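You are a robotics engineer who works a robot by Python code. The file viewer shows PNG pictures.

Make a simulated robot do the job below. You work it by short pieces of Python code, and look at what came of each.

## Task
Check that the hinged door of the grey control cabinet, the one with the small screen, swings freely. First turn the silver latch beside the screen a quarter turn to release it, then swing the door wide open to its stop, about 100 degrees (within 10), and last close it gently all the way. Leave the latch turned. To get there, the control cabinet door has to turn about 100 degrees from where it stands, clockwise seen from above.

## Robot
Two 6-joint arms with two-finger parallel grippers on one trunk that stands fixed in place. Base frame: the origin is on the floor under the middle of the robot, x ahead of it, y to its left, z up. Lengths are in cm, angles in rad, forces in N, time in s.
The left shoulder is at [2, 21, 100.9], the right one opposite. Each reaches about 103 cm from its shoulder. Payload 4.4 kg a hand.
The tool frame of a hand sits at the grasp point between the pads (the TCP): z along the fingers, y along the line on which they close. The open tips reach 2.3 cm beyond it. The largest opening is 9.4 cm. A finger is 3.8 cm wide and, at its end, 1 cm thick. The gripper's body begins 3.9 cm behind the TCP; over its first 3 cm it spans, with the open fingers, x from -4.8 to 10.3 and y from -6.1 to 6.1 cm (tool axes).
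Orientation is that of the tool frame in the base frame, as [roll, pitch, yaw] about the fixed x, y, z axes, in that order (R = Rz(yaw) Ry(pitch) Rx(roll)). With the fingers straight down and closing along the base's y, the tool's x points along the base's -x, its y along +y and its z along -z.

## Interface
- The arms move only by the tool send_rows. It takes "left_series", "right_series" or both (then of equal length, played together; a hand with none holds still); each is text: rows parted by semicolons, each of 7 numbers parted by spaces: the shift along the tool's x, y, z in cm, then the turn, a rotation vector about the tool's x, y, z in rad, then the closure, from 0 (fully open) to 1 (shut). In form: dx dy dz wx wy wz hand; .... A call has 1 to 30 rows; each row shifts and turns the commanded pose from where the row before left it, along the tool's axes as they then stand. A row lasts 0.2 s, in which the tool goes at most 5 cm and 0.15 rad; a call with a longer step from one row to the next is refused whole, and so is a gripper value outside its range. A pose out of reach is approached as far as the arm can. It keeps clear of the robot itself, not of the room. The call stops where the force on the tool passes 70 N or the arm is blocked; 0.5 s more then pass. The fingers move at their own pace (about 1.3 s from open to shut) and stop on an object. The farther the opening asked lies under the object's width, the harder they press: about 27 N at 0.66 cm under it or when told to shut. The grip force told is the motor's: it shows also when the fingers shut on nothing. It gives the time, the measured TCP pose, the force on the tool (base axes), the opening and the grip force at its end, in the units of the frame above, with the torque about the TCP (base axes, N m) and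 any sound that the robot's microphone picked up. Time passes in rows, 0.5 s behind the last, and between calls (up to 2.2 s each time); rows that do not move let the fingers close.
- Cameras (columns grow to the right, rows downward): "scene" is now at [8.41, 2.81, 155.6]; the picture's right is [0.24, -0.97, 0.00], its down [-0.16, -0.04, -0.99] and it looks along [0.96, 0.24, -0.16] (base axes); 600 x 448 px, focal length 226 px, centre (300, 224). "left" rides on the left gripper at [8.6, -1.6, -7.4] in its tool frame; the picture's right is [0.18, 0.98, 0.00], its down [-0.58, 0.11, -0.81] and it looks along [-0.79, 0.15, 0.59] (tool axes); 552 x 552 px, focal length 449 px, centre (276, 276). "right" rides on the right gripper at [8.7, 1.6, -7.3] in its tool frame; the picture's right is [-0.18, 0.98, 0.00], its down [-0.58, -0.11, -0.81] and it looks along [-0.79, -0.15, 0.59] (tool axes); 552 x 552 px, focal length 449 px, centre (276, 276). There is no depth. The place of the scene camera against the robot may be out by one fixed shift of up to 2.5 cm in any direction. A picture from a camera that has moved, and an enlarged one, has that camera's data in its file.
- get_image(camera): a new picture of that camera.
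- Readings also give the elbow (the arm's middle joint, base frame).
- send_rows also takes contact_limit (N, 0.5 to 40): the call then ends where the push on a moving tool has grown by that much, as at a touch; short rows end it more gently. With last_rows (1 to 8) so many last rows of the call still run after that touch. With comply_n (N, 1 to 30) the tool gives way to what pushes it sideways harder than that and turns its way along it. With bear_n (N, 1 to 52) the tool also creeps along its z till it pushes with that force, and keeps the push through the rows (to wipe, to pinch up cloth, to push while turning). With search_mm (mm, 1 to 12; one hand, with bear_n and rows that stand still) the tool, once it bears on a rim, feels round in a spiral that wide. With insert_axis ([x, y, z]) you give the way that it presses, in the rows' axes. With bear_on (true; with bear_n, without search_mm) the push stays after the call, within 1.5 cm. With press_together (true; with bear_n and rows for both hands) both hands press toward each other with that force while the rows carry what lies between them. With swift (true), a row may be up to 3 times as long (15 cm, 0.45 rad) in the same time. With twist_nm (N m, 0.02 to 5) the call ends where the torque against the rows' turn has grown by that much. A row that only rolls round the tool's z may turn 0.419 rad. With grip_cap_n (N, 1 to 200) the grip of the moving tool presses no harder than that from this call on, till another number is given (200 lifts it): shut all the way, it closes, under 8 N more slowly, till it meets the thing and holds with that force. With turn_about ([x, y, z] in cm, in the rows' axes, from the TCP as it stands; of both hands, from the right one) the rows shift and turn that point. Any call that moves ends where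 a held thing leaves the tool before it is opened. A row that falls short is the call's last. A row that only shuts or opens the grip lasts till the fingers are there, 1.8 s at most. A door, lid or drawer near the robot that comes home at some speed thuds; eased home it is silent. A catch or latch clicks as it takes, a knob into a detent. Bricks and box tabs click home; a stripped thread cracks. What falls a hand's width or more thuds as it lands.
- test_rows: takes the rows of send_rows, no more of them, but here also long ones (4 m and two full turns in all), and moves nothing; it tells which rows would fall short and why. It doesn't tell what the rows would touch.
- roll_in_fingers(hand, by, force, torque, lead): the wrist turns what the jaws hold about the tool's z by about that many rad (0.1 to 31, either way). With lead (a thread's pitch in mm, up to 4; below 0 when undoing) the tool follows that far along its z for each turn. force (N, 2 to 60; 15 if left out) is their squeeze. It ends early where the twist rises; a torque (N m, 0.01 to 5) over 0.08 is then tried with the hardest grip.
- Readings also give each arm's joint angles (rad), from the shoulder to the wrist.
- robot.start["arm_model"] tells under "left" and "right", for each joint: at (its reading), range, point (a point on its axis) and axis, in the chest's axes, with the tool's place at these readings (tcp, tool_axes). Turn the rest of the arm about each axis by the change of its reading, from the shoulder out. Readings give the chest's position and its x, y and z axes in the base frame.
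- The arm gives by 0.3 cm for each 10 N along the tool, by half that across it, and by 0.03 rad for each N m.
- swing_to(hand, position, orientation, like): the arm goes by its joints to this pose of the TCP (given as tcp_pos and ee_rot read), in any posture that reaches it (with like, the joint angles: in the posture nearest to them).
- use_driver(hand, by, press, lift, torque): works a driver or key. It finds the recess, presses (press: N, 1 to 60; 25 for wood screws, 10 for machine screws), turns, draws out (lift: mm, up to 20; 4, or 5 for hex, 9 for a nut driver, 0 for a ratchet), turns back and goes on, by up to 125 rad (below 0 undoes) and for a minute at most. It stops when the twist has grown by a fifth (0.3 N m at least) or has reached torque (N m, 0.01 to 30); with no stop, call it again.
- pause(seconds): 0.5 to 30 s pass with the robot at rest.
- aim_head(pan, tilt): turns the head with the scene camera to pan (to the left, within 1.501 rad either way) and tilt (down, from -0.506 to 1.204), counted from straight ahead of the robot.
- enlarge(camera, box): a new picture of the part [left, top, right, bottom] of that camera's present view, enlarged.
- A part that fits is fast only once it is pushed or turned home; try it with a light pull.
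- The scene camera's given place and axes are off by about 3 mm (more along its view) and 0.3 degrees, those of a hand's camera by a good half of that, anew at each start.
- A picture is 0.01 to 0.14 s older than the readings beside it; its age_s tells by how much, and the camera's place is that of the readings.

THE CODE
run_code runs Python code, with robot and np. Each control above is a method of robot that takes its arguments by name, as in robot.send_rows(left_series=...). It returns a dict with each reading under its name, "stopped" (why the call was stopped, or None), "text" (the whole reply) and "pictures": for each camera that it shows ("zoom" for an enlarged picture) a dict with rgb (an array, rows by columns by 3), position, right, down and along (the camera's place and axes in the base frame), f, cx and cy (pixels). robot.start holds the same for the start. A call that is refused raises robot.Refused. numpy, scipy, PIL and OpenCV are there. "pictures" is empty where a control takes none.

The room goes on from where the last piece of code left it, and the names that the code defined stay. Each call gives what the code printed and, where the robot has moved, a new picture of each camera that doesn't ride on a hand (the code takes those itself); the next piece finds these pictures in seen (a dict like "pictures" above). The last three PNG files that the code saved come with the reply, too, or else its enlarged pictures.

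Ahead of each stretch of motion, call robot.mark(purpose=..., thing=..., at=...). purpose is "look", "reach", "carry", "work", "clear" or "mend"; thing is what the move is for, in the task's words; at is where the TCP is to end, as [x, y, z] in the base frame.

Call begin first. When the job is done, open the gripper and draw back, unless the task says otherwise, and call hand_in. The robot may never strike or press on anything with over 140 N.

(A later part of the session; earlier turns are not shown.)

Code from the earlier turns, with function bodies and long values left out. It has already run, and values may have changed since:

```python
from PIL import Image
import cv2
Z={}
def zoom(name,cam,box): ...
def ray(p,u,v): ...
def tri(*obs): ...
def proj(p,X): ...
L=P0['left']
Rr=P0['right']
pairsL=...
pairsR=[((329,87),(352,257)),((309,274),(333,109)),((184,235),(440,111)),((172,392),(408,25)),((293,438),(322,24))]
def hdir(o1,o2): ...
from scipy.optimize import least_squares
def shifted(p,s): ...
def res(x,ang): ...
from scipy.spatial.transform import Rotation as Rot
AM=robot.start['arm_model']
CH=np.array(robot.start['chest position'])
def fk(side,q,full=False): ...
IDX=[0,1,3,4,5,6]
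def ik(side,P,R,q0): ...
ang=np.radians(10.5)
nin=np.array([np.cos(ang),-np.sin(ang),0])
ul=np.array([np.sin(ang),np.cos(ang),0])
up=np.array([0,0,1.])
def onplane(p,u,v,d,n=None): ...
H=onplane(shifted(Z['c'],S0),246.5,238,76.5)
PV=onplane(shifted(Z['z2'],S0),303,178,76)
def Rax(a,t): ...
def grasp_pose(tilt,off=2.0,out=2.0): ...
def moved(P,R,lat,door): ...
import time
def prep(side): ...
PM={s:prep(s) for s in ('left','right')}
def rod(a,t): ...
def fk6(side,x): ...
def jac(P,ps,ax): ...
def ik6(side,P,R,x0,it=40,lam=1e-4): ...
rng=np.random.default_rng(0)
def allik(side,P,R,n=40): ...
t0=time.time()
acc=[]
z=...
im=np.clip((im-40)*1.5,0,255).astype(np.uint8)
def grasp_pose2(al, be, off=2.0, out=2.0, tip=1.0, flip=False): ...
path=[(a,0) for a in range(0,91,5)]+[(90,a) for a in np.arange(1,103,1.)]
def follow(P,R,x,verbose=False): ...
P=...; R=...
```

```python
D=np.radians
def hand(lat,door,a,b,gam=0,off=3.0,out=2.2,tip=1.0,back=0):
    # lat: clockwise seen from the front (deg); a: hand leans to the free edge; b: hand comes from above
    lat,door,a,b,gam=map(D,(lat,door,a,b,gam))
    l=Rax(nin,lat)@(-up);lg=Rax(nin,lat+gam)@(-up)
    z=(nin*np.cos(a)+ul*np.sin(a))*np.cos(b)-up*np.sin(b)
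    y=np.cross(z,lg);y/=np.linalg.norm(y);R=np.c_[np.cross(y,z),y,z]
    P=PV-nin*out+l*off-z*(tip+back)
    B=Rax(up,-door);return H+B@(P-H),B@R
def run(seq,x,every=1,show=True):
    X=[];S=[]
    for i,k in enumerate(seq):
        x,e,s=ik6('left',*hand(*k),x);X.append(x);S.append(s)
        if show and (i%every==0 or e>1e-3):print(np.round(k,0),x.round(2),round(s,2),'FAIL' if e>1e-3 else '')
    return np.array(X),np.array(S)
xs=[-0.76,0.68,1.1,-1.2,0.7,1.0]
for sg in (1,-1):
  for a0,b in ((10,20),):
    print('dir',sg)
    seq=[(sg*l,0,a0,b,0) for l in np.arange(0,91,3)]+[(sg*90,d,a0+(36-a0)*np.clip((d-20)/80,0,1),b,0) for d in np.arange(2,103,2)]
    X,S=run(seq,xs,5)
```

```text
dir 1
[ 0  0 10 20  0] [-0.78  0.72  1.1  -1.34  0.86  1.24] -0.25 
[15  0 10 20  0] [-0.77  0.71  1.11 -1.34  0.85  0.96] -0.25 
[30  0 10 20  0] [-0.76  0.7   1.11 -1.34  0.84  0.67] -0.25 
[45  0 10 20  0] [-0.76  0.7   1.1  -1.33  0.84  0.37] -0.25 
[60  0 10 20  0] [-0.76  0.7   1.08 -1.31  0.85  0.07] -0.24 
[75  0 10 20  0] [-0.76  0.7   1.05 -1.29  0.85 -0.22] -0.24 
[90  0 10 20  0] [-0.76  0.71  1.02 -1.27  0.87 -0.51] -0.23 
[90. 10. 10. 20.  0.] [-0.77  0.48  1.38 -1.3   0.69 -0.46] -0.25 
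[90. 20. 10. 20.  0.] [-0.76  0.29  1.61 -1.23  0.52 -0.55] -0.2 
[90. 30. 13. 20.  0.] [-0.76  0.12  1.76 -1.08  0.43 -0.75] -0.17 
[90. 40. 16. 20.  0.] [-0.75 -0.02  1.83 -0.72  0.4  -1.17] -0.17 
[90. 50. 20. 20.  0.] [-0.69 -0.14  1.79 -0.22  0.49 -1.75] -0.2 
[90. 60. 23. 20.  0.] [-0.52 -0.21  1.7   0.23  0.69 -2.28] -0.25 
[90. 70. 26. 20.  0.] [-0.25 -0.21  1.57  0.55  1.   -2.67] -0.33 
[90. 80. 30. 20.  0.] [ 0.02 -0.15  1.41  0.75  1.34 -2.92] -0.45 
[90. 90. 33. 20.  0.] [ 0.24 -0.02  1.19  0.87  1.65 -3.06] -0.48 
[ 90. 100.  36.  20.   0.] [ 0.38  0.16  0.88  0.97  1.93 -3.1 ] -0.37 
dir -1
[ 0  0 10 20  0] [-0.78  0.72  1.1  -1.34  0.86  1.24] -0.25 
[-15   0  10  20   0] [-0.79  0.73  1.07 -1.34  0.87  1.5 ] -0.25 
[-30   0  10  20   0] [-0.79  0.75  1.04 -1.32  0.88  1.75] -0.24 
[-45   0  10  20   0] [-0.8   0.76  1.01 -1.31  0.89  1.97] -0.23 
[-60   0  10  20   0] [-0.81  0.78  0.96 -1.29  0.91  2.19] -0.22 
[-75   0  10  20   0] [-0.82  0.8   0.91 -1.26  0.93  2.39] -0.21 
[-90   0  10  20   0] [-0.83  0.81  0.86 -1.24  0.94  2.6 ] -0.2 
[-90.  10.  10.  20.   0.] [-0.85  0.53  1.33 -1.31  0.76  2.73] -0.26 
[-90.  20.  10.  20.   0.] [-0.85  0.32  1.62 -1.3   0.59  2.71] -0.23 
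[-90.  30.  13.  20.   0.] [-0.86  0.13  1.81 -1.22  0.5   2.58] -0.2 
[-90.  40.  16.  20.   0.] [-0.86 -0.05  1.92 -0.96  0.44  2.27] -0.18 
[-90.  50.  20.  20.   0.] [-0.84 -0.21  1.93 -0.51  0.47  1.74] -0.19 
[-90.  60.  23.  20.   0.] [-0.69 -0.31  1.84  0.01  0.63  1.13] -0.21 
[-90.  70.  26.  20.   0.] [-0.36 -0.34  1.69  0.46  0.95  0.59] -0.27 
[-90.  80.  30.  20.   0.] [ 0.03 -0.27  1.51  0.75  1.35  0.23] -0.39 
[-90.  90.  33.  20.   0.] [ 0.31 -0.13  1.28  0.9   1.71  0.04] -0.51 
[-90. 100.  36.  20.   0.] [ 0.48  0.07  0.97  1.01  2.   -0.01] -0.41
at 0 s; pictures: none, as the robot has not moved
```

```python
def pose_of(r,side):
    return np.array(r[side+'_tcp_pos']),Rot.from_euler('xyz',r[side+'_ee_rot']).as_matrix()
def q_of(r,side):return np.array(r[side+'_joint angles'])[IDX]
def rows_from(P,R,poses,grips):
    out=[]
    if np.isscalar(grips):grips=[grips]*len(poses)
    for (p,r),g in zip(poses,grips):
        d=R.T@(p-P);w=Rot.from_matrix(R.T@r).as_rotvec()
        out.append(' '.join('%.5f'%v for v in (*d,*w,g)));P,R=p,r
    return '; '.join(out)
def ease(n,acc=.3):
    t=np.linspace(0,1,2001);v=np.minimum(1,np.minimum(t,1-t)/acc);v=np.sin(v*np.pi/2)**1.5
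    s=np.cumsum(v);s/=s[-1];return np.interp(np.arange(1,n+1)/n,t,s)
def interp(A,B,ss):
    w=Rot.from_matrix(A[1].T@B[1]).as_rotvec()
    return [(A[0]+(B[0]-A[0])*s,A[1]@Rot.from_rotvec(w*s).as_matrix()) for s in ss]
def Rdir(az,pitch):
    az,pitch=D(az),D(pitch);z=np.array([np.cos(az)*np.cos(pitch),np.sin(az)*np.cos(pitch),-np.sin(pitch)]);y=np.array([-np.sin(az),np.cos(az),0]);return np.c_[np.cross(y,z),y,z]
CAM={}
for s in ('left','right'):
    P,R=pose_of(robot.start,s);p=robot.start['pictures'][s]
    CAM[s]=dict(position=R.T@(p['position']-P),right=R.T@p['right'],down=R.T@p['down'],along=R.T@p['along'])
def cam_at(s,P,R):
    c=CAM[s];return dict(position=P+R@c['position'],right=R@c['right'],down=R@c['down'],along=R@c['along'],f=449.1,cx=276,cy=276)
A_L=pose_of(robot.start,'left');A_R=pose_of(robot.start,'right')
for P,az,pt in (([52,-38,136],52,28),([50,-40,134],52,25)):
    B_R=(np.array(P,float),Rdir(az,pt));c=cam_at('right',*B_R)
    x=q_of(robot.start,'right')
    for p,r in interp(A_R,B_R,np.linspace(0,1,10)):x,e,s=ik6('right',p,r,x)
    print(x.round(2),e,s,'cam',c['position'],'latch px',proj(c,PV),'hinge',proj(c,H),proj(c,H-[0,0,40]),fk6('right',x)[2].round(0))
for back in (10,12):
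    B_L=hand(0,0,5,20,back=back);c=cam_at('left',*B_L)
    print(B_L[0],c['position'],proj(c,PV),proj(c,PV-up*5))
x=q_of(robot.start,'left')
for p,r in interp(A_L,B_L,np.linspace(0,1,10)):
    x,e,s=ik6('left',p,r,x);print(x.round(2),round(s,2),fk6('left',x)[2][[2,4]].round(0).tolist())
```

```text
[ 0.17  0.02  1.43  0.67  1.2  -1.29] 4.164338803943172e-08 0.4965817546439318 cam [ 44.307 -45.51  131.721] latch px [290.562 225.732] hinge [420.042 265.575] [412.6    35.923] [[  2. -15.  84.]
 [  2. -21. 101.]
 [  7. -38. 144.]
 [ 18. -42. 149.]
 [ 42. -50. 144.]
 [ 46. -45. 141.]]
[ 0.27 -0.    1.49  0.77  1.22 -1.42] 6.838748890868607e-08 0.5025282825946447 cam [ 42.454 -47.322 129.169] latch px [289.461 216.679] hinge [413.413 247.638] [407.024  24.084] [[  2. -15.  84.]
 [  2. -21. 101.]
 [  6. -38. 144.]
 [ 17. -43. 148.]
 [ 40. -53. 141.]
 [ 44. -48. 139.]]
[ 62.142 -13.174 147.345] [ 52.069 -13.655 141.79 ] [255.319  98.314] [273.13  -26.156]
[ 60.272 -12.994 148.029] [ 50.198 -13.474 142.474] [256.46   75.624] [273.365 -44.515]
[-0.37  0.35  1.44 -0.33  1.49  0.42] -0.47 [[21.0, 29.0, 143.0], [58.0, 21.0, 144.0]]
[-0.45  0.33  1.45 -0.37  1.4   0.49] -0.46 [[19.0, 28.0, 144.0], [56.0, 17.0, 146.0]]
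[-0.53  0.32  1.47 -0.44  1.3   0.57] -0.44 [[18.0, 27.0, 145.0], [54.0, 14.0, 148.0]]
[-0.61  0.32  1.48 -0.52  1.21  0.66] -0.43 [[17.0, 26.0, 145.0], [52.0, 10.0, 150.0]]
[-0.67  0.32  1.48 -0.62  1.13  0.75] -0.4 [[17.0, 25.0, 145.0], [50.0, 6.0, 151.0]]
[-0.73  0.34  1.49 -0.74  1.06  0.85] -0.38 [[16.0, 23.0, 145.0], [48.0, 3.0, 152.0]]
[-0.78  0.36  1.48 -0.87  0.99  0.96] -0.36 [[16.0, 22.0, 146.0], [47.0, -1.0, 153.0]]
[-0.83  0.39  1.47 -1.02  0.94  1.07] -0.33 [[17.0, 20.0, 145.0], [45.0, -4.0, 154.0]]
[-0.86  0.43  1.44 -1.19  0.9   1.19] -0.32 [[17.0, 18.0, 145.0], [44.0, -8.0, 154.0]]
[-0.89  0.48  1.39 -1.35  0.87  1.3 ] -0.3 [[18.0, 16.0, 145.0], [44.0, -11.0, 154.0]]
at 0 s; pictures: none, as the robot has not moved
```

```python
B_R=(np.array([52,-38,136.]),Rdir(52,28))
B_L=hand(0,0,5,20,back=9);B_L=(B_L[0]-up*1.5,B_L[1])
n=20
pl=interp(A_L,B_L,ease(n));pr=interp(A_R,B_R,np.r_[ease(16),np.ones(n-16)])
ls=rows_from(*A_L,pl,list(np.linspace(0.02,0.5,n)));rs=rows_from(*A_R,pr,0)
t=robot.test_rows(left_series=ls,right_series=rs);print(t['text'])
print(t.keys())
```

```text
every row is in reach
dict_keys(['stopped', 'text', 'every row is in reach', 'pictures'])
at 0 s; pictures: scene
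```

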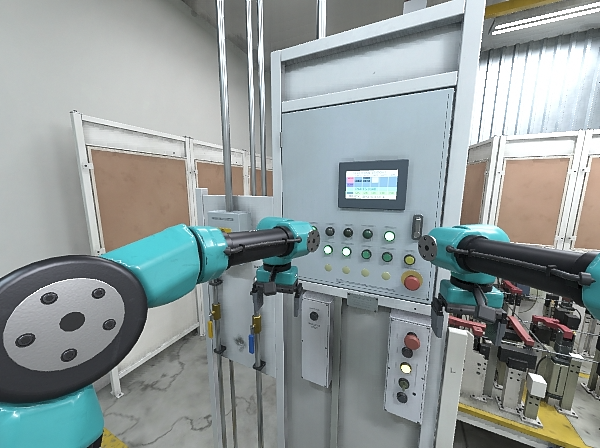

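```python
zoom('scr','scene',[325,148,425,223]);zoom('btn','scene',[315,215,415,290])
robot.mark(purpose='reach',thing='silver latch beside the screen',at=B_L[0].round(1).tolist())
r=robot.send_rows(left_series=ls,right_series=rs);print(r['text'])
CL=B_L;CR=B_R
P1={c:robot.get_image(camera=c)['pictures'][c] for c in ('left','right')}
Image.fromarray(P1['left']['rgb']).save('l1.png');Image.fromarray(P1['right']['rgb']).save('r1.png')
```

```text
time: 4.7
left_tcp_pos: [63.15, -13.43, 145.47]
left_ee_rot: [3.137, 1.216, 3.042]
left_contact_force: [-0.3, -0.1, -0.5]
left_moment: [0.01, -0.01, -0.01]
left_gripper_width: 4.59
left_gripper_force: 0.0
left_joint angles: [-0.845, 0.525, 0.0, 1.388, -1.386, 0.826, 1.333]
left_elbow: [19.95, 15.2, 143.76]
right_tcp_pos: [52.07, -37.93, 136.07]
right_ee_rot: [3.136, 1.077, -2.244]
right_contact_force: [-0.9, 0.0, 0.5]
right_moment: [0.0, 0.02, 0.02]
right_gripper_width: 9.39
right_gripper_force: 0.1
right_joint angles: [0.168, 0.021, 0.0, 1.428, 0.663, 1.194, -1.279]
right_elbow: [6.94, -37.77, 144.44]
left joints allow a turn about the tool's z of: [4.363, -1.571]
right joints allow a turn about the tool's z of: [4.189, -1.571]
chest position: [-0.03, -0.06, 100.88]
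chest axes: [[1.0, 0.0, 0.0], [0.0, 1.0, 0.0], [0.0, 0.0, 1.0]]
head pan, tilt: [0.241, 0.161]
at 5 s; pictures: scene, btn.png, l1.png, r1.png
```

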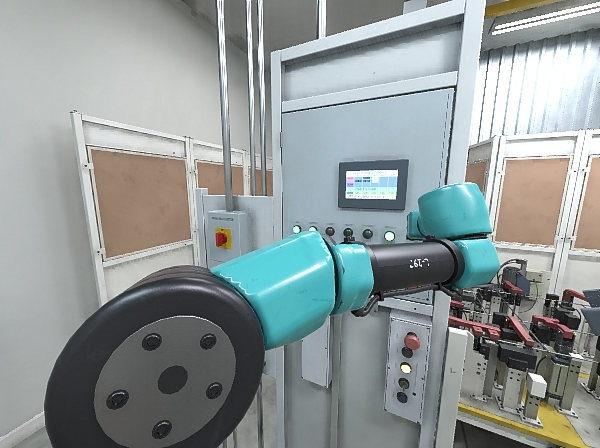

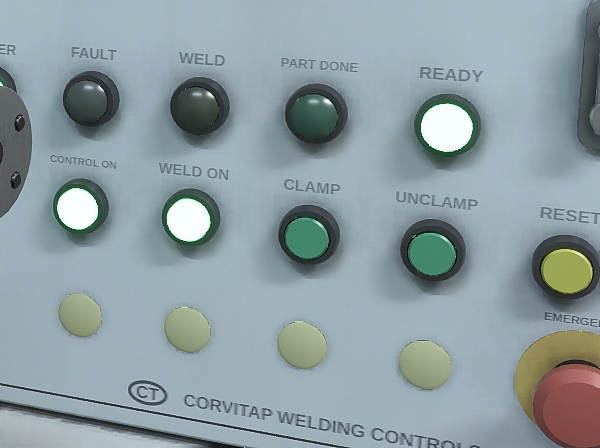

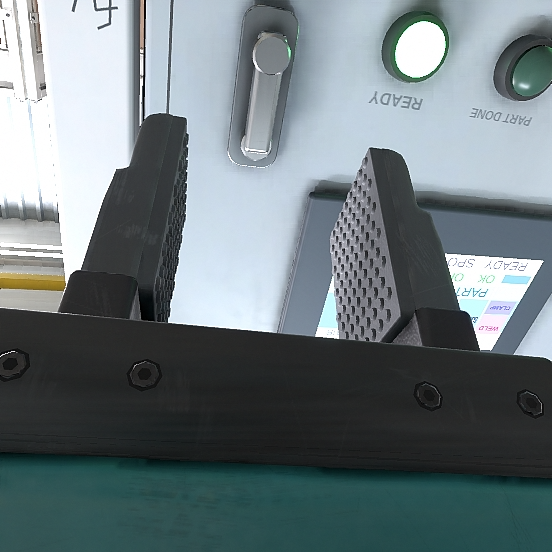

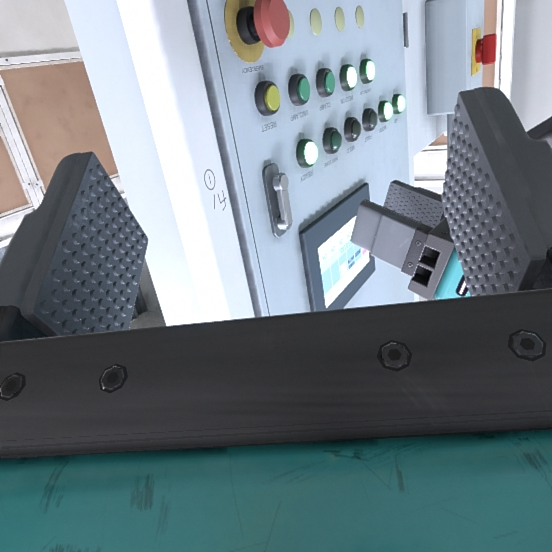

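```python
zoom('rl','right',[232,150,328,246]);zoom('ll','left',[180,0,356,176]);zoom('rh','right',[340,0,460,120]);
```

```text
at 5 s; pictures: rl.png, ll.png, rh.png
```

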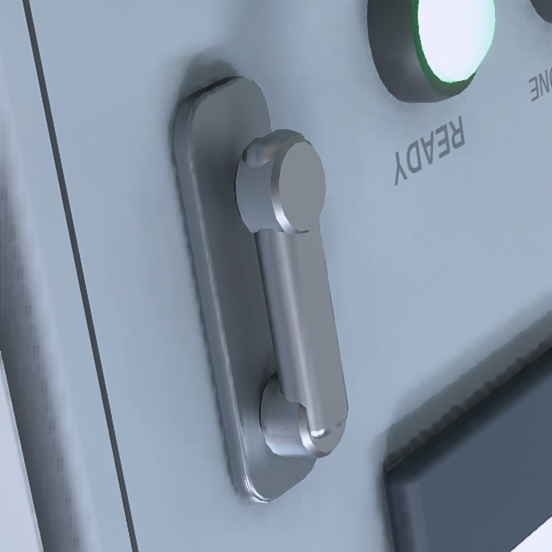

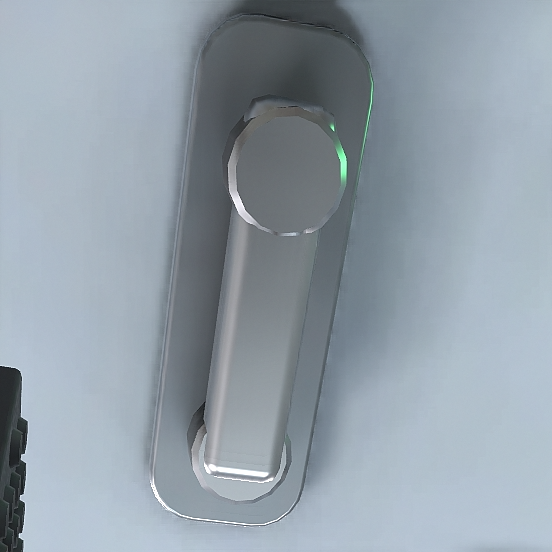

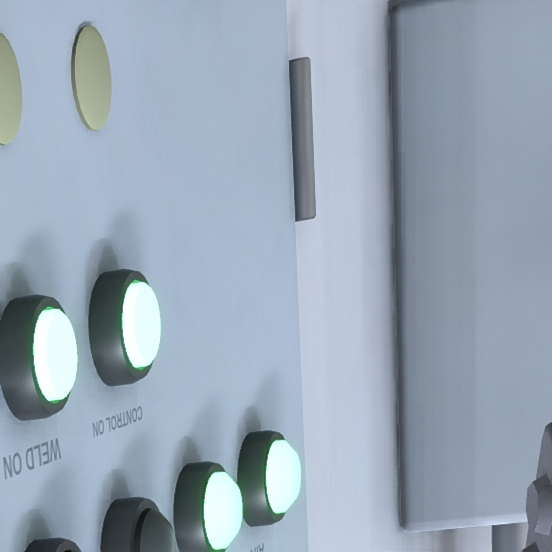

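```python
zoom('rb','right',[220,0,400,180]);zoom('lb','left',[350,0,552,202]);zoom('sh','scene',[250,195,350,270]);
```

```text
at 5 s; pictures: rb.png, lb.png, sh.png
```

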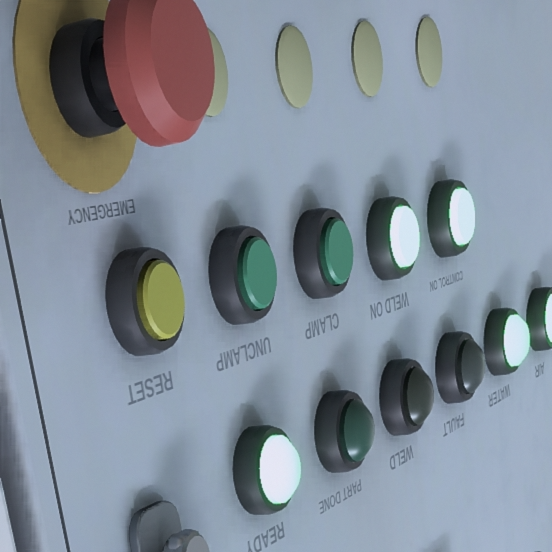

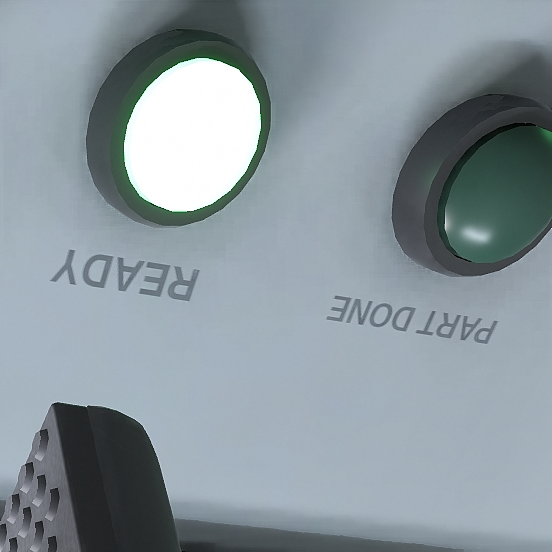

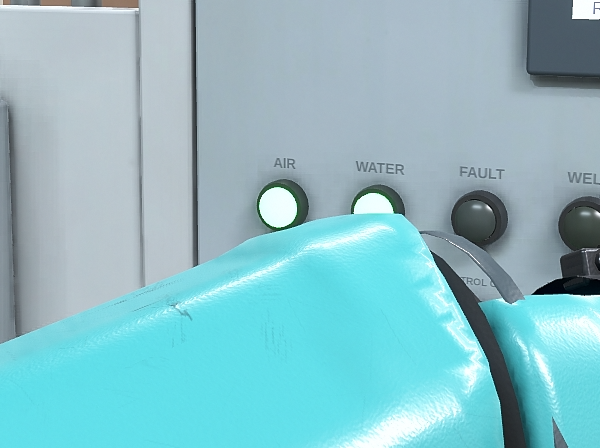

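```python
Z['L0']=L;Z['R0']=Rr;Z['l1']=P1['left'];Z['r1']=P1['right']
camof=dict(a=0,b=0,c=0,d=0,e=0,f=0,z2=0,btn=0,sh=0,scr=0,L0=1,l1=1,ll=1,lb=1,R0=2,r1=2,rl=2,rh=2,rb=2)
OB={
'disc':[('rl',303,186),('ll',288,174),('z2',296,269)],
'bartop':[('rl',329,428),('ll',242,468),('z2',305,175)],
'ready':[('rb',280,469),('lb',192,135),('z2',133,276)],
'T_ready':[('rl',430,151),('lb',126,275),('z2',137.5,224)],
'T_part':[('rb',341,497),('lb',412,319),('btn',319.5,66)],
'T_reset':[('rb',151,387),('z2',257,365)],
'T_unc':[('rb',244,354),('btn',436,201)],
'T_clamp':[('rb',322,326),('btn',312,186)],
'T_weldon':[('rb',390,306),('btn',194,171)],
'T_ctl':[('rh',118,422),('btn',83,162)],
'T_fault':[('rb',454,426),('btn',94,53)],
'T_water':[('rb',499,395),('sh',380,168)],
'T_air':[('rb',541,368),('sh',285,163)],
'y1':[('rh',93,77),('btn',80,314)],'y2':[('rb',368,58),('btn',187,329)],'y3':[('rb',295,66),('btn',302,344)],
'ctl':[('rh',142,325),('btn',78,208)],'weld':[('rh',55,354),('btn',188,219)],'air':[('rh',284,476),('sh',278,207)],
'reset':[('rb',164,299),('z2',253,420)]}
for i,(a,b) in enumerate(pairsL):OB['bl%d'%i]=[('a',*a),('L0',*b)]
for i,(a,b) in enumerate(pairsR):OB['br%d'%i]=[('b',*a),('R0',*b)]
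def corr(p,k,c):
    M=np.c_[p['right'],p['down'],p['along']];c=c[6*k:6*k+6]
    q=dict(p);q['position']=p['position']+(c[:3] if k==0 else M@c[:3]);M=M@Rot.from_rotvec(c[3:]).as_matrix()
    q['right'],q['down'],q['along']=M.T;return q
names=list(OB);X0=np.array([tri(*[(Z[n],u,v) for n,u,v in OB[k]])[0] for k in names])
sig=np.r_[[1.5]*3,[.005]*3,[.15]*3,[.004]*3,[.15]*3,[.004]*3]
def ba(x):
    c=x[:18];an,d=x[18:20];X=x[20:].reshape(-1,3);C={n:corr(Z[n],k,c) for n,k in camof.items()};r=list(c/sig)
    n_=np.array([np.cos(an),-np.sin(an),0])
    for k,P in zip(names,X):
        for n,u,v in OB[k]:r+=list((proj(C[n],P)-(u,v))/C[n]['f']/(.003 if n in('L0','R0') else .0012))
        if k[:2]=='T_':r.append((n_@P-d)/.03)
    r.append((D(hdir((C['c'],253,84),(C['d'],321,167.5))[1])-an)/.005)
    r.append((D(hdir((C['f'],290,309),(C['e'],335,324.5))[1])-an)/.005)
    return np.array(r)
o=least_squares(ba,np.r_[np.zeros(18),ang,77,X0.ravel()],x_scale='jac');cc=o.x[:18];ang,dpl=o.x[18:20];XX=dict(zip(names,o.x[20:].reshape(-1,3)))
print(o.cost,cc.reshape(3,6),np.degrees(ang),dpl)
nin=np.array([np.cos(ang),-np.sin(ang),0]);ul=np.array([np.sin(ang),np.cos(ang),0])
dc=lambda P:np.array([dpl-nin@P,ul@P,P[2]])
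for k in names:print(k,XX[k],dc(XX[k]))
C={n:corr(Z[n],k,cc) for n,k in camof.items()}
def flat(*obs):
    A=[];b=[]
    for ob in obs:
        o_,d=ray(*ob);n=np.array([-d[1],d[0]]);n/=np.linalg.norm(n);A.append(n);b.append(n@o_[:2])
    return np.r_[np.linalg.lstsq(np.array(A),np.array(b),rcond=None)[0],0]
Hh=flat((C['c'],246.5,238),(C['rh'],300,138));print('hinge',Hh,dc(Hh))
print('TR',dc(onplane(C['d'],322,168,dpl)),'BR',dc(onplane(C['e'],366,354,dpl)),'TL',dc(onplane(C['c'],252,84,dpl)))
print('raw disc',tri((Z['rl'],303,186),(Z['ll'],288,174)))
```

```text
9.653086627937492 [[-1.334  0.099  0.145 -0.003  0.004  0.002]
 [ 0.15   0.017 -0.213 -0.001  0.001  0.001]
 [-0.064  0.15  -0.023 -0.005  0.002  0.002]] 11.060108762595595 77.51762922523666
disc [ 74.532 -14.309 142.484] [  1.625   0.254 142.484]
bartop [ 74.823 -14.352 146.798] [  1.331   0.268 146.798]
ready [ 76.539  -7.503 141.279] [  0.961   7.32  141.279]
T_ready [ 77.483  -7.667 143.824] [  0.003   7.34  143.824]
T_part [ 78.698  -1.464 143.828] [  0.001  13.661 143.828]
T_reset [ 76.366 -13.345 137.26 ] [  0.01    1.553 137.26 ]
T_unc [ 77.545  -7.364 137.311] [ -0.      7.649 137.311]
T_clamp [ 78.717  -1.384 137.373] [ -0.003  13.743 137.373]
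T_weldon [ 79.909   4.728 137.56 ] [ -0.    19.97 137.56]
T_ctl [ 81.112  10.868 137.436] [ -0.003  26.226 137.436]
T_fault [ 81.016  10.382 143.663] [ -0.002  25.731 143.663]
T_water [ 82.182  16.326 143.483] [ -0.006  31.789 143.483]
T_air [ 83.338  22.278 143.342] [  0.001  37.852 143.342]
y1 [ 81.106  10.894 128.429] [  0.008  26.251 128.429]
y2 [ 79.914   4.826 128.528] [  0.013  20.067 128.528]
y3 [ 78.712  -1.251 128.649] [  0.027  13.872 128.649]
ctl [ 80.197  11.03  134.939] [  0.926  26.21  134.939]
weld [ 79.06    4.957 135.03 ] [  0.877  20.031 135.03 ]
air [ 82.336  22.442 140.897] [  1.017  37.82  140.897]
reset [ 75.337 -13.154 134.761] [  1.057   1.543 134.761]
bl0 [ 78.781  10.728 115.917] [  2.258  25.642 115.917]
bl1 [ 80.532  19.776 115.946] [  2.275  34.858 115.946]
bl2 [80.013 19.736 99.864] [ 2.777 34.719 99.864]
bl3 [78.245 10.821 99.903] [ 2.802 25.631 99.903]
bl4 [79.952 19.721 84.628] [ 2.834 34.693 84.628]
bl5 [78.282 10.834 84.433] [ 2.768 25.65  84.433]
br0 [ 73.035 -18.832 115.634] [  2.227  -4.471 115.634]
br1 [ 73.14  -18.773  99.099] [ 2.135 -4.394 99.099]
br2 [75.06  -9.595 99.066] [ 2.011  4.983 99.066]
br3 [75.163 -9.561 83.281] [ 1.917  5.036 83.281]
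br4 [ 73.171 -18.792  83.492] [ 2.101 -4.406 83.492]
hinge [84.397 28.255  0.   ] [ 0.109 43.921  0.   ]
TR [ -0.     -5.172 179.875] BR [  0.     -4.973 122.066] TL [ -0.     43.486 179.947]
raw disc (array([ 74.439, -14.414, 142.3  ]), [0.27, 0.27])
at 5 s; pictures: none, as the robot has not moved
```

```python
z=zoom('rf','right',[335,170,475,310]);camof['rf']=2
PL,RL=pose_of(r,'left')
im=z['rgb'].copy();cz=corr(z,2,cc)
for sx in (-1.9,0,1.9):
    for sy in (-3.3,-2.3,2.3,3.3):
        u,v=proj(cz,PL+RL@[sx,sy,2.3]);cv2.circle(im,(int(u),int(v)),3,(255,0,0),-1)
Image.fromarray(im).save('rf.png')
H=Hh.copy()
def dp(h,u,z):return nin*(dpl-h)+ul*u+up*z
for n in ('rl','ll'):
    im=Z[n]['rgb'].copy()
    for (h,zc,rad,col) in ((1.62,142.48,.9,(255,0,0)),(.65,142.48,.9,(255,255,0)),(.25,146.65,.9,(0,255,0)),(1.2,146.65,.9,(0,0,255))):
        for t in np.linspace(0,6.28,40):
            u,v=proj(C[n],dp(h,.26+rad*np.cos(t),zc+rad*np.sin(t)));cv2.circle(im,(int(u),int(v)),1,col,-1)
    Image.fromarray(im).save(n+'_o.png')
PV=dp(0,.26,146.65)
def lever(lat,door,al,be=0,off=2.5,h=.9,back=0):
    al,be=D(al),D(be);z=nin*np.cos(al)-up*np.sin(al);R=Rax(up,-be)@np.c_[np.cross(ul,z),ul,z]
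    return moved(PV-nin*h-up*off-R[:,2]*(2.3+back),R,D(lat),D(door))
for al,be in ((0,0),(10,0),(15,0),(15,4),(20,0)):
    x=q_of(r,'left');out=[]
    for lat,door in [(l,0) for l in range(0,91,10)]+[(90,d) for d in range(1,45)]:
        x,e,s=ik6('left',*lever(lat,door,al,be),x)
        if e>1e-3 or abs(s)<.13 or x[3]<-2.7:break
    print(al,be,'max door',door,x.round(2),round(s,2))
def edge(door,pitch,z=140,u=-5,h=-1.0,a=90):
    a=D(a);b=D(pitch);f=nin*np.cos(a)+ul*np.sin(a);zz=f*np.cos(b)-up*np.sin(b);y=np.cross(up,f)
    return moved(dp(h,u,z),np.c_[np.cross(y,zz),y,zz],0,D(door))
for pitch,zz in ((25,140),(25,132),(35,135)):
  for door in (20,25,30):
    for u in (-5,-10):
        x,e,s=ik6('left',*edge(door,pitch,zz,u),[-.8,.8,1.2,-1.5,1.8,1.2]);print(pitch,zz,door,u,x.round(2),round(e,3),round(s,2))
```

```text
0 0 max door 15 [-0.54  0.35  1.59 -2.66  0.24  0.8 ] -0.13
10 0 max door 25 [-0.54  0.2   1.77 -2.71  0.27  0.85] -0.13
15 0 max door 30 [-0.53  0.12  1.84 -2.75  0.26  0.88] -0.12
15 4 max door 29 [-0.58  0.13  1.85 -2.4   0.27  0.54] -0.13
20 0 max door 34 [-0.53  0.06  1.91 -2.71  0.27  0.85] -0.12
25 140 20 -5 [-0.91  0.98  0.77 -1.35  1.96  1.64] 0.0 -0.2
25 140 20 -10 [-0.97  1.07  0.61 -1.37  2.02  1.58] 0.0 -0.11
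25 140 25 -5 [-0.94  0.78  1.14 -1.29  1.87  1.78] 0.0 -0.37
25 140 25 -10 [-1.01  0.82  1.09 -1.27  1.93  1.79] 0.0 -0.35
25 140 30 -5 [-0.97  0.63  1.39 -1.28  1.79  1.84] 0.0 -0.46
25 140 30 -10 [-1.04  0.66  1.36 -1.24  1.84  1.87] 0.0 -0.46
25 132 20 -5 [-0.9   0.9   1.12 -1.26  1.87  1.91] 0.0 -0.36
25 132 20 -10 [-0.96  0.96  1.03 -1.24  1.93  1.91] 0.0 -0.32
25 132 25 -5 [-0.93  0.75  1.38 -1.25  1.79  1.99] 0.0 -0.46
25 132 25 -10 [-0.99  0.8   1.34 -1.21  1.84  2.01] 0.0 -0.45
25 132 30 -5 [-0.95  0.63  1.59 -1.26  1.71  2.04] 0.0 -0.52
25 132 30 -10 [-1.03  0.66  1.57 -1.21  1.76  2.06] 0.0 -0.52
35 135 20 -5 [-0.91  0.93  0.91 -1.14  1.9   1.79] 0.0 -0.27
35 135 20 -10 [-0.96  0.99  0.81 -1.13  1.96  1.78] 0.0 -0.22
35 135 25 -5 [-0.94  0.76  1.22 -1.11  1.79  1.88] 0.0 -0.4
35 135 25 -10 [-1.    0.8   1.17 -1.08  1.85  1.9 ] 0.0 -0.38
35 135 30 -5 [-0.96  0.62  1.44 -1.11  1.71  1.91] 0.0 -0.47
35 135 30 -10 [-1.03  0.65  1.42 -1.07  1.76  1.95] 0.0 -0.47
at 5 s; pictures: rf.png, rl_o.png, ll_o.png
```

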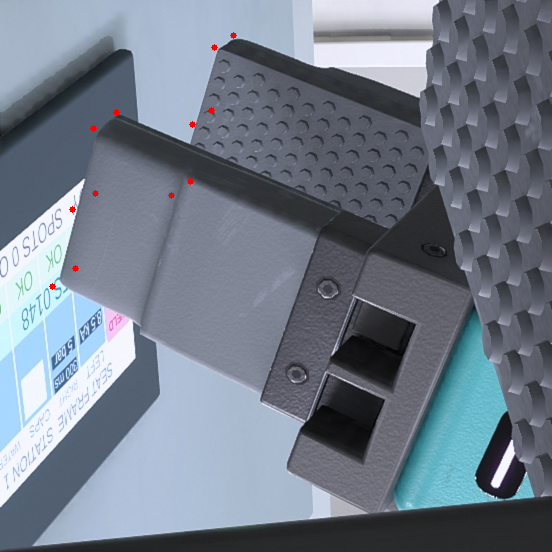

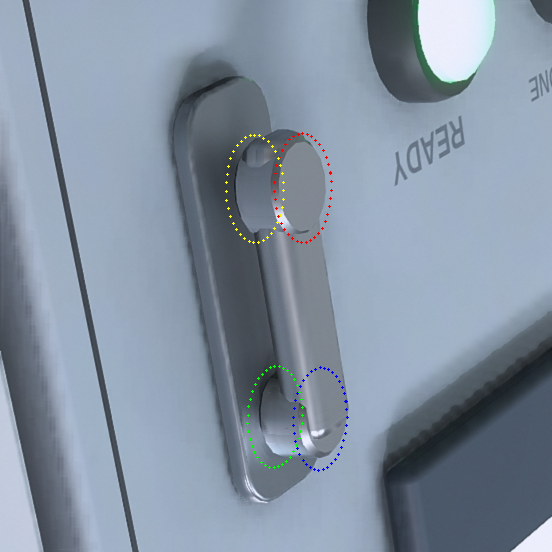

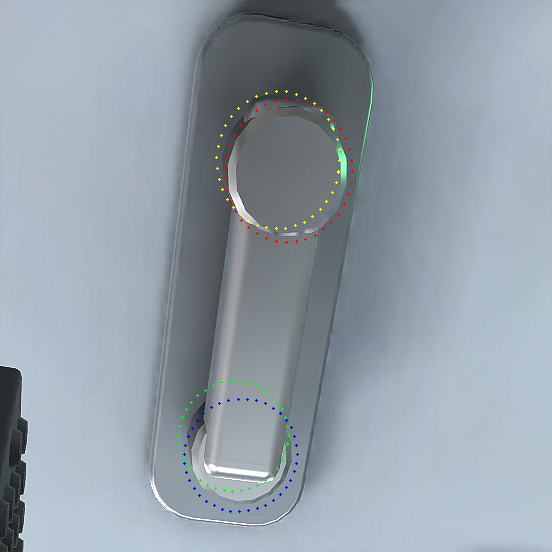

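```python
PV=dp(0,.24,146.7)
AL=10;OFF=4.0
G0=lever(0,0,AL,0,OFF,.75);Gpre=lever(0,0,AL,0,OFF,.75,back=1.6)
robot.mark(purpose='reach',thing='silver latch beside the screen',at=G0[0].round(1).tolist())
n=8
ls=rows_from(*CL,interp(CL,Gpre,ease(n,.4)),list(np.linspace(.55,.69,n)))
r=robot.send_rows(left_series=ls);print(r['text']);CL=Gpre
print(Gpre[0],Rot.from_matrix(Gpre[1]).as_euler('xyz'))
def snap(c,name):
    p=robot.get_image(camera=c)['pictures'][c];Z[name]=p;Image.fromarray(p['rgb']).save(name+'.png');return p
snap('left','l2');zoom('rl2','right',[232,130,352,250]);
```

```text
time: 6.7
left_tcp_pos: [71.59, -13.69, 143.41]
left_ee_rot: [-3.119, 1.394, 2.967]
left_contact_force: [0.3, 0.0, -0.6]
left_moment: [0.0, 0.02, 0.04]
left_gripper_width: 2.91
left_gripper_force: 0.1
left_joint angles: [-0.691, 0.628, 0.0, 1.321, -1.738, 0.559, 1.564]
left_elbow: [25.6, 14.88, 141.0]
right_tcp_pos: [52.07, -37.93, 136.07]
right_ee_rot: [3.136, 1.077, -2.244]
right_contact_force: [0.3, -1.5, 0.7]
right_moment: [0.01, 0.02, -0.03]
right_gripper_width: 9.39
right_gripper_force: 0.1
right_joint angles: [0.168, 0.021, 0.0, 1.428, 0.663, 1.194, -1.279]
right_elbow: [6.94, -37.77, 144.44]
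left joints allow a turn about the tool's z of: [4.538, -1.396]
chest position: [-0.03, -0.06, 100.88]
chest axes: [[1.0, 0.0, 0.0], [0.0, 1.0, 0.0], [0.0, 0.0, 1.0]]
head pan, tilt: [0.241, 0.161]
[ 71.618 -13.755 143.377] [3.142 1.396 2.949]
at 7 s; pictures: scene, l2.png, rl2.png
```

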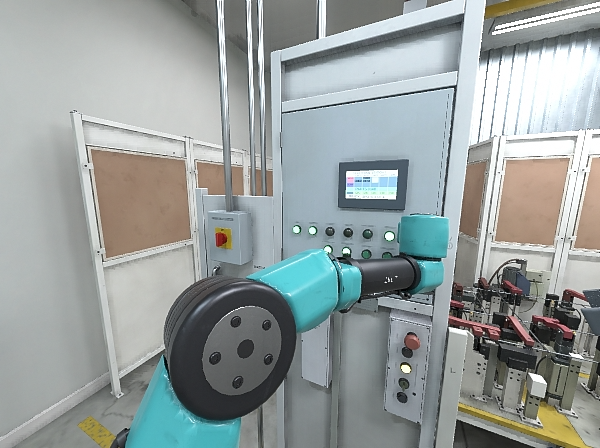

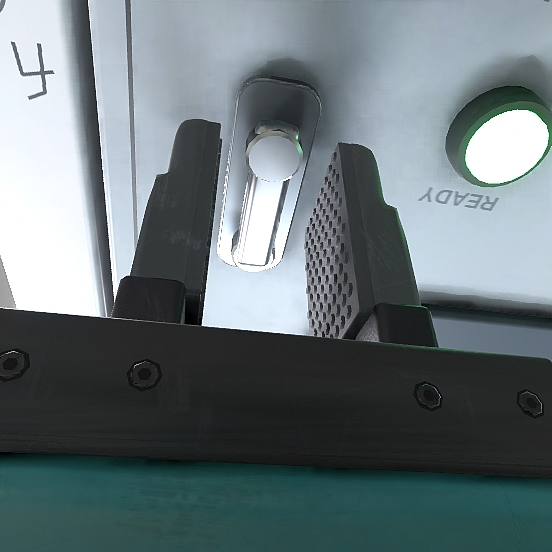

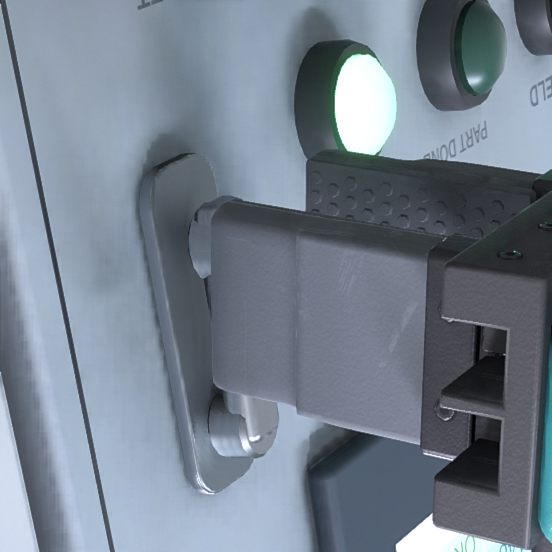

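```python
PL,RL=pose_of(r,'left');c2=corr(Z['l2'],1,cc);c3=corr(Z['rl2'],2,cc)
print('disc',proj(c2,XX['disc']),proj(Z['l2'],XX['disc']),'hub',proj(c2,dp(1.2,.24,146.7)))
for sy in (-1.455,1.455):
    for sx in (1.9,-1.9):print(sx,sy,proj(c2,PL+RL@[sx,sy,2.3]),proj(Z['l2'],PL+RL@[sx,sy,2.3]),proj(c3,PL+RL@[sx,sy,2.3]),proj(c3,PL+RL@[sx,sy-1,2.3]))
for u,v,nm in ((274,158,'disc'),):
    for c in (c2,Z['l2']):
        X=onplane(c,u,v,dpl-1.6);print(dc(X),RL.T@(X-PL))
X,e=tri((c2,274,158),(C['rl'],303,186),(C['ll'],288,174));print(dc(X),e)
print('bezel',dc(tri((C['rl'],400,482),(C['l1'],311,196),(C['z2'],220,114))[0]))
```

```text
disc [274.864 160.071] [280.388 159.387] hub [252.967 256.759]
1.9 -1.455 [230.055 125.796] [235.649 124.241] [241.349 197.331] [215.676 211.437]
-1.9 -1.455 [217.82  226.539] [222.05  226.898] [243.097 373.514] [218.622 389.975]
1.9 1.455 [341.145 143.451] [348.542 142.333] [311.188 158.959] [287.965 171.719]
-1.9 1.455 [306.574 237.647] [311.966 238.22 ] [309.875 328.6  ] [287.637 343.556]
[  1.6     0.22  142.436] [ 0.426 -0.063  3.155]
[  1.6     0.066 142.485] [ 0.378 -0.216  3.147]
[  1.621   0.239 142.456] [0.03, 0.02, 0.04]
bezel [  0.284   3.95  149.414]
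at 7 s; pictures: none, as the robot has not moved
```

```python
HG=.83
G0=lever(0,0,AL,0,OFF,HG)
ls=rows_from(*CL,interp(CL,G0,[.3,.6,.85,1,1]),[.69,.69,.69,.69,1])
r=robot.send_rows(left_series=ls,contact_limit=8)
def rep(r,side='left'):
    print('t',r['time'],'stopped',r['stopped']);
    for l in r['text'].split('\n'):
        if not l.startswith(('right' if side=='left' else 'left','chest','head','time')):print('  ',l)
rep(r);print(G0[0]);CL=G0
snap('left','l3');zoom('rl3','right',[232,130,352,250]);
```

```text
t 8.5 stopped None
   left_tcp_pos: [73.26, -14.09, 143.09]
   left_ee_rot: [-3.117, 1.396, 2.972]
   left_contact_force: [0.5, 1.8, 0.1]
   left_moment: [-0.05, 0.05, -0.12]
   left_gripper_width: 1.67
   left_gripper_force: 27.5
   left_joint angles: [-0.682, 0.661, 0.0, 1.267, -1.712, 0.548, 1.529]
   left_elbow: [26.69, 13.6, 140.07]
   left joints allow a turn about the tool's z of: [4.538, -1.396]
[ 73.086 -14.042 143.099]
at 9 s; pictures: scene, l3.png, rl3.png
```

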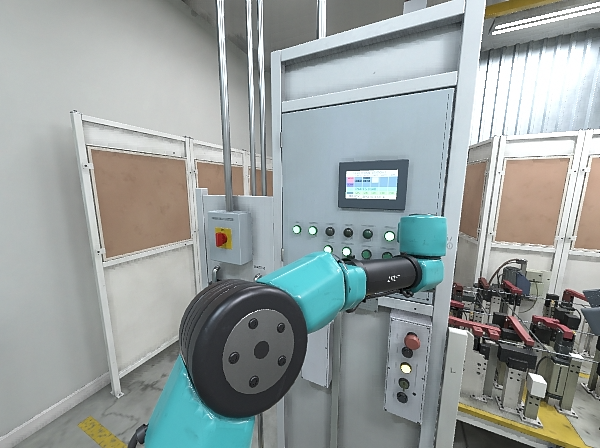

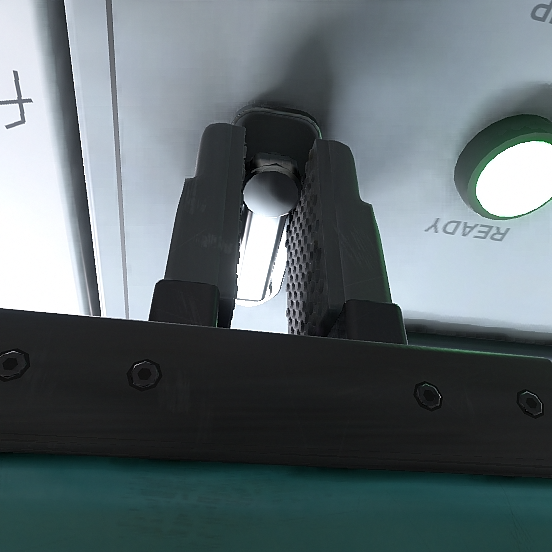

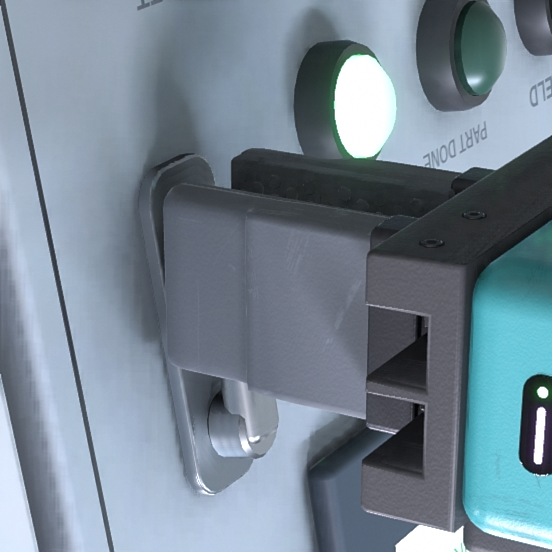

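```python
G1=lever(90,0,AL,0,OFF,HG)
robot.mark(purpose='work',thing='silver latch beside the screen',at=G1[0].round(1).tolist())
ps=[lever(90*s,0,AL,0,OFF,HG) for s in ease(16,.3)]
r=robot.send_rows(left_series=rows_from(*CL,ps,1),contact_limit=18);rep(r)
print(G1[0],Rot.from_matrix(G1[1]).as_euler('xyz'))
snap('left','l4');zoom('rl4','right',[232,130,372,270]);
```

```text
t 12.1 stopped None
   left_tcp_pos: [73.86, -10.62, 146.49]
   left_ee_rot: [1.575, -0.003, 1.551]
   left_contact_force: [-2.2, -4.3, -1.8]
   left_moment: [-0.02, -0.02, -0.03]
   left_gripper_width: 1.67
   left_gripper_force: 27.6
   left_joint angles: [-0.653, 0.66, 0.0, 1.244, -1.977, 0.7, 0.168]
   left_elbow: [27.67, 14.35, 140.16]
   left joints allow a turn about the tool's z of: [3.142, -2.793]
[ 73.777 -10.508 146.7  ] [1.571 0.    1.552]
at 12 s; pictures: scene, l4.png, rl4.png
```

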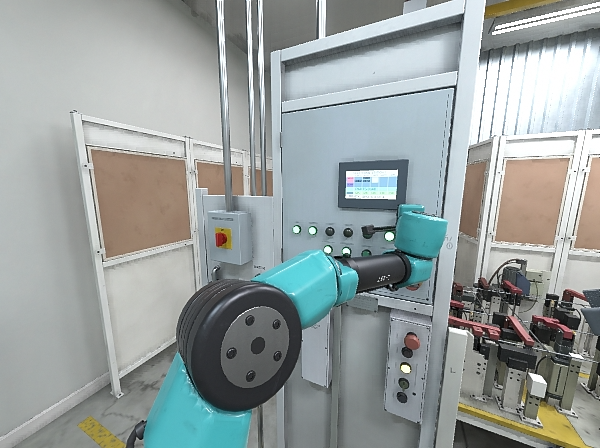

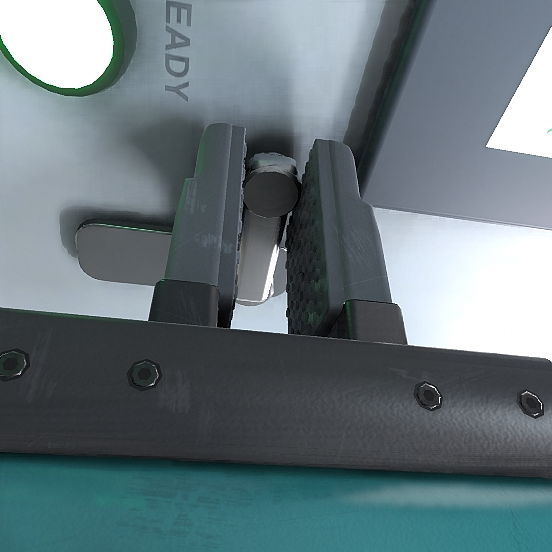

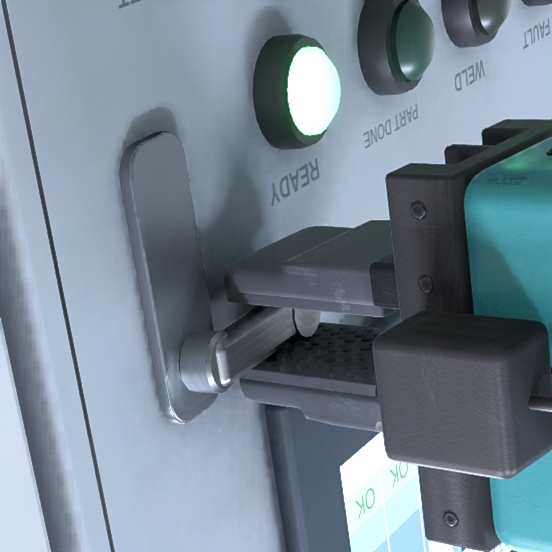

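```python
c4=corr(Z['l4'],1,cc);X=dc(onplane(c4,271,194,dpl-1.62));print('disc',X,'angle',np.degrees(np.arctan2(X[1]-.24,146.7-X[2])))
CL=G1;DA=23
G2=lever(91,DA,AL,0,OFF,HG)
robot.mark(purpose='work',thing='hinged door of the grey control cabinet',at=G2[0].round(1).tolist())
ps=[lever(91,a,AL,0,OFF-.05,HG) for a in (.3,.9,1.6,2.3)]
r=robot.send_rows(left_series=rows_from(*CL,ps,1),contact_limit=25);rep(r)
if r['stopped'] is None and np.linalg.norm(r['left_contact_force'])<15 and r['left_gripper_width']>1.4:
    CL=ps[-1]
    ps=[lever(91,2.3+(DA-2.3)*s,AL,0,OFF-.05,HG) for s in ease(14,.3)]
    r=robot.send_rows(left_series=rows_from(*CL,ps,1));rep(r);CL=ps[-1];print(CL[0],Rot.from_matrix(CL[1]).as_euler('xyz'))
snap('left','l5');snap('right','r5');
```

```text
disc [  1.62    4.553 146.437] angle 86.50849766320589
t 13.3 stopped None
   left_tcp_pos: [72.36, -10.21, 146.61]
   left_ee_rot: [1.574, -0.021, 1.509]
   left_contact_force: [0.2, -2.9, -6.6]
   left_moment: [0.03, 0.17, -0.08]
   left_gripper_width: 1.67
   left_gripper_force: 27.6
   left_joint angles: [-0.649, 0.609, 0.0, 1.325, -2.023, 0.67, 0.202]
   left_elbow: [26.08, 16.16, 140.95]
   left joints allow a turn about the tool's z of: [3.142, -2.793]
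t 16.4 stopped None
   left_tcp_pos: [59.64, -3.43, 146.51]
   left_ee_rot: [1.576, -0.015, 1.149]
   left_contact_force: [-1.0, -1.6, -19.5]
   left_moment: [0.02, 0.19, -0.08]
   left_gripper_width: 1.67
   left_gripper_force: 27.0
   left_joint angles: [-0.536, 0.232, 0.0, 1.737, -2.639, 0.284, 0.77]
   left_elbow: [14.66, 29.3, 145.33]
   left joints allow a turn about the tool's z of: [3.84, -2.269]
[ 59.447  -3.319 146.762] [ 1.568 -0.017  1.151]
at 16 s; pictures: scene, l5.png, r5.png
```

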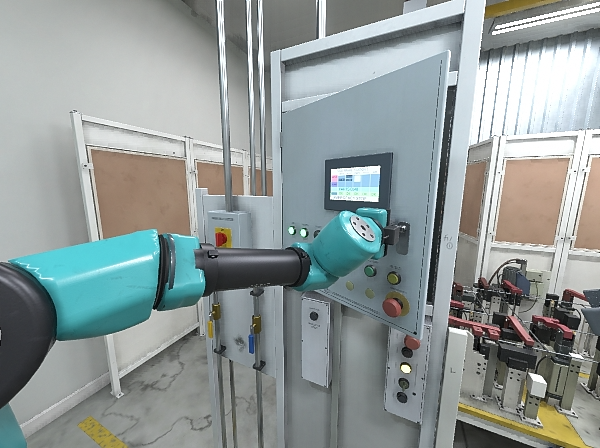

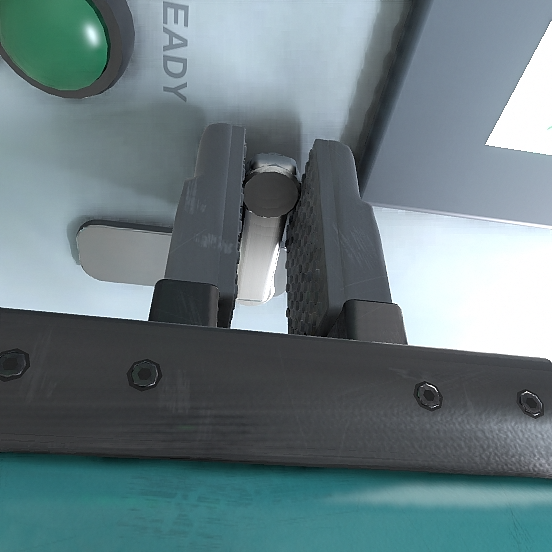

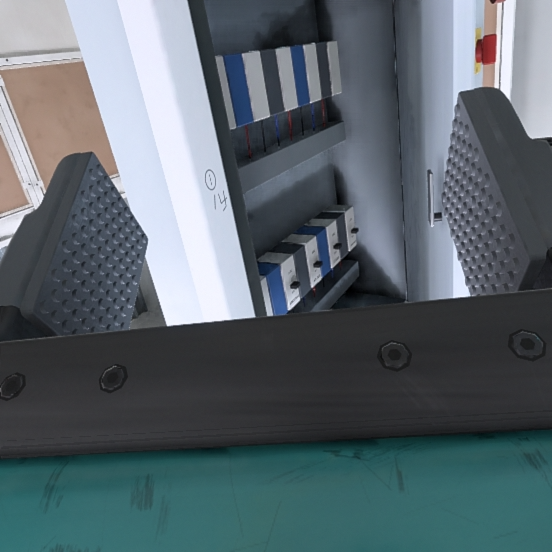

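```python
zoom('re','right',[380,110,510,240]);zoom('st','scene',[410,35,490,95]);zoom('sb','scene',[370,210,470,345]);
```

```text
at 16 s; pictures: re.png, st.png, sb.png
```

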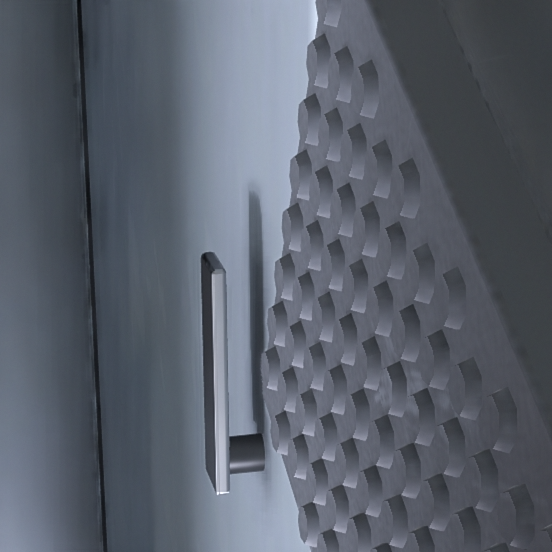

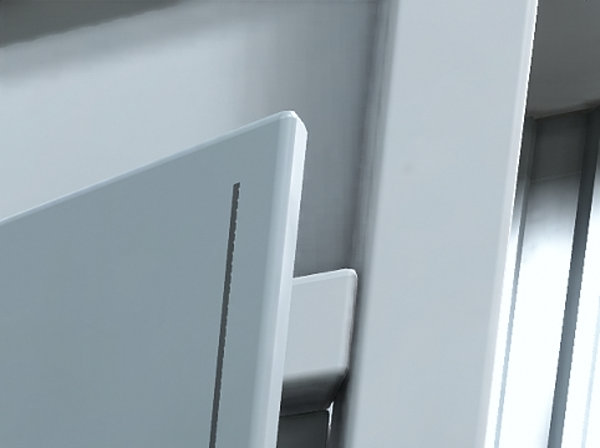

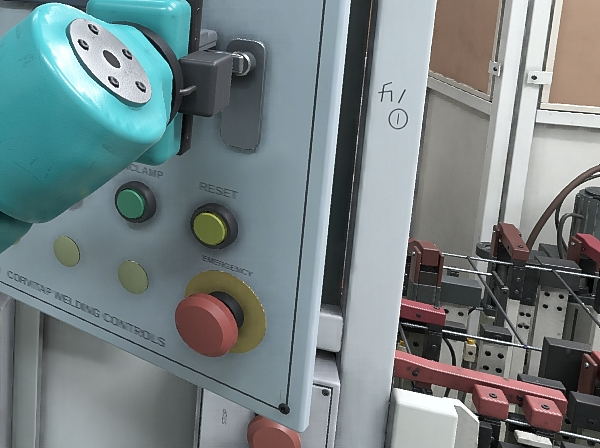

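```python
for n,k in dict(re=2,st=0,sb=0,r5=2,l5=1,l4=1).items():C[n]=corr(Z[n],k,cc)
def swing(X,a,Hx=None):
    Hx=H if Hx is None else Hx
    return Hx+Rax(up,-D(a))@(X-Hx)
F={'screw':(('e',344,325),('sb',284,409)),'linetop':(('d',291.5,204),('st',236.5,184)),'y4':(('btn',425,364),('sb',133,276)),'y3':(('btn',302,344),('sb',66.5,250.5)),'Treset':(('z2',257,365),('sb',218,190))}
FX={k:onplane(C[a[0]],a[1],a[2],dpl) for k,(a,b) in F.items()}
def f(x,free):
    Hx=H+(nin*x[1]+ul*x[2])*free
    return np.r_[np.concatenate([(proj(C[b[0]],swing(FX[k],x[0],Hx))-b[1:])/C[b[0]]['f']*1000 for k,(a,b) in F.items()]),x[1:]]
for fr in (0,1):
    o=least_squares(f,[23,0,0],args=(fr,));print(o.x,o.fun)
a_now=least_squares(f,[23,0,0],args=(0,)).x[0]
for h in (0,-1,-1.5,-2,-2.5):print(h,proj(C['sb'],swing(dp(h,-5.05,122.1),a_now)),proj(C['st'],swing(dp(h,-5.1,179.9),a_now)),proj(C['re'],swing(dp(h,.24,146.6),a_now)),proj(C['r5'],swing(dp(h,-5.1,134),a_now)))
print('estop',dc(tri((C['e'],252,229),(C['rb'],183,52))[0]),'ring',dc(onplane(C['e'],317,208,dpl)),dc(onplane(C['e'],300,229,dpl-2.6)))
zoom('re2','right',[420,0,520,100]);
```

```text
[23.109  0.     0.   ] [ 1.164  1.56   1.432 -0.524  0.743  2.514  0.755  1.275  1.667  2.6
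  0.     0.   ]
[23.174  0.175 -0.391] [-0.23  -0.113 -0.641  1.247  0.106  1.384  0.426  0.272  0.593  1.678
  0.175 -0.391]
0 [300.883 435.185] [286.356 109.668] [345.672 445.729] [479.591  59.894]
-1 [306.616 428.435] [298.854 126.188] [294.823 451.044] [463.462  62.675]
-1.5 [309.426 425.126] [304.952 134.25 ] [269.603 453.681] [455.484  64.051]
-2 [312.199 421.86 ] [310.954 142.183] [244.516 456.303] [447.562  65.416]
-2.5 [314.937 418.636] [316.86  149.991] [219.563 458.912] [439.696  66.772]
estop [  3.47    0.594 128.737] ring [  0.     -2.33  129.092] [  2.6    -1.473 128.911]
at 16 s; pictures: re2.png
```

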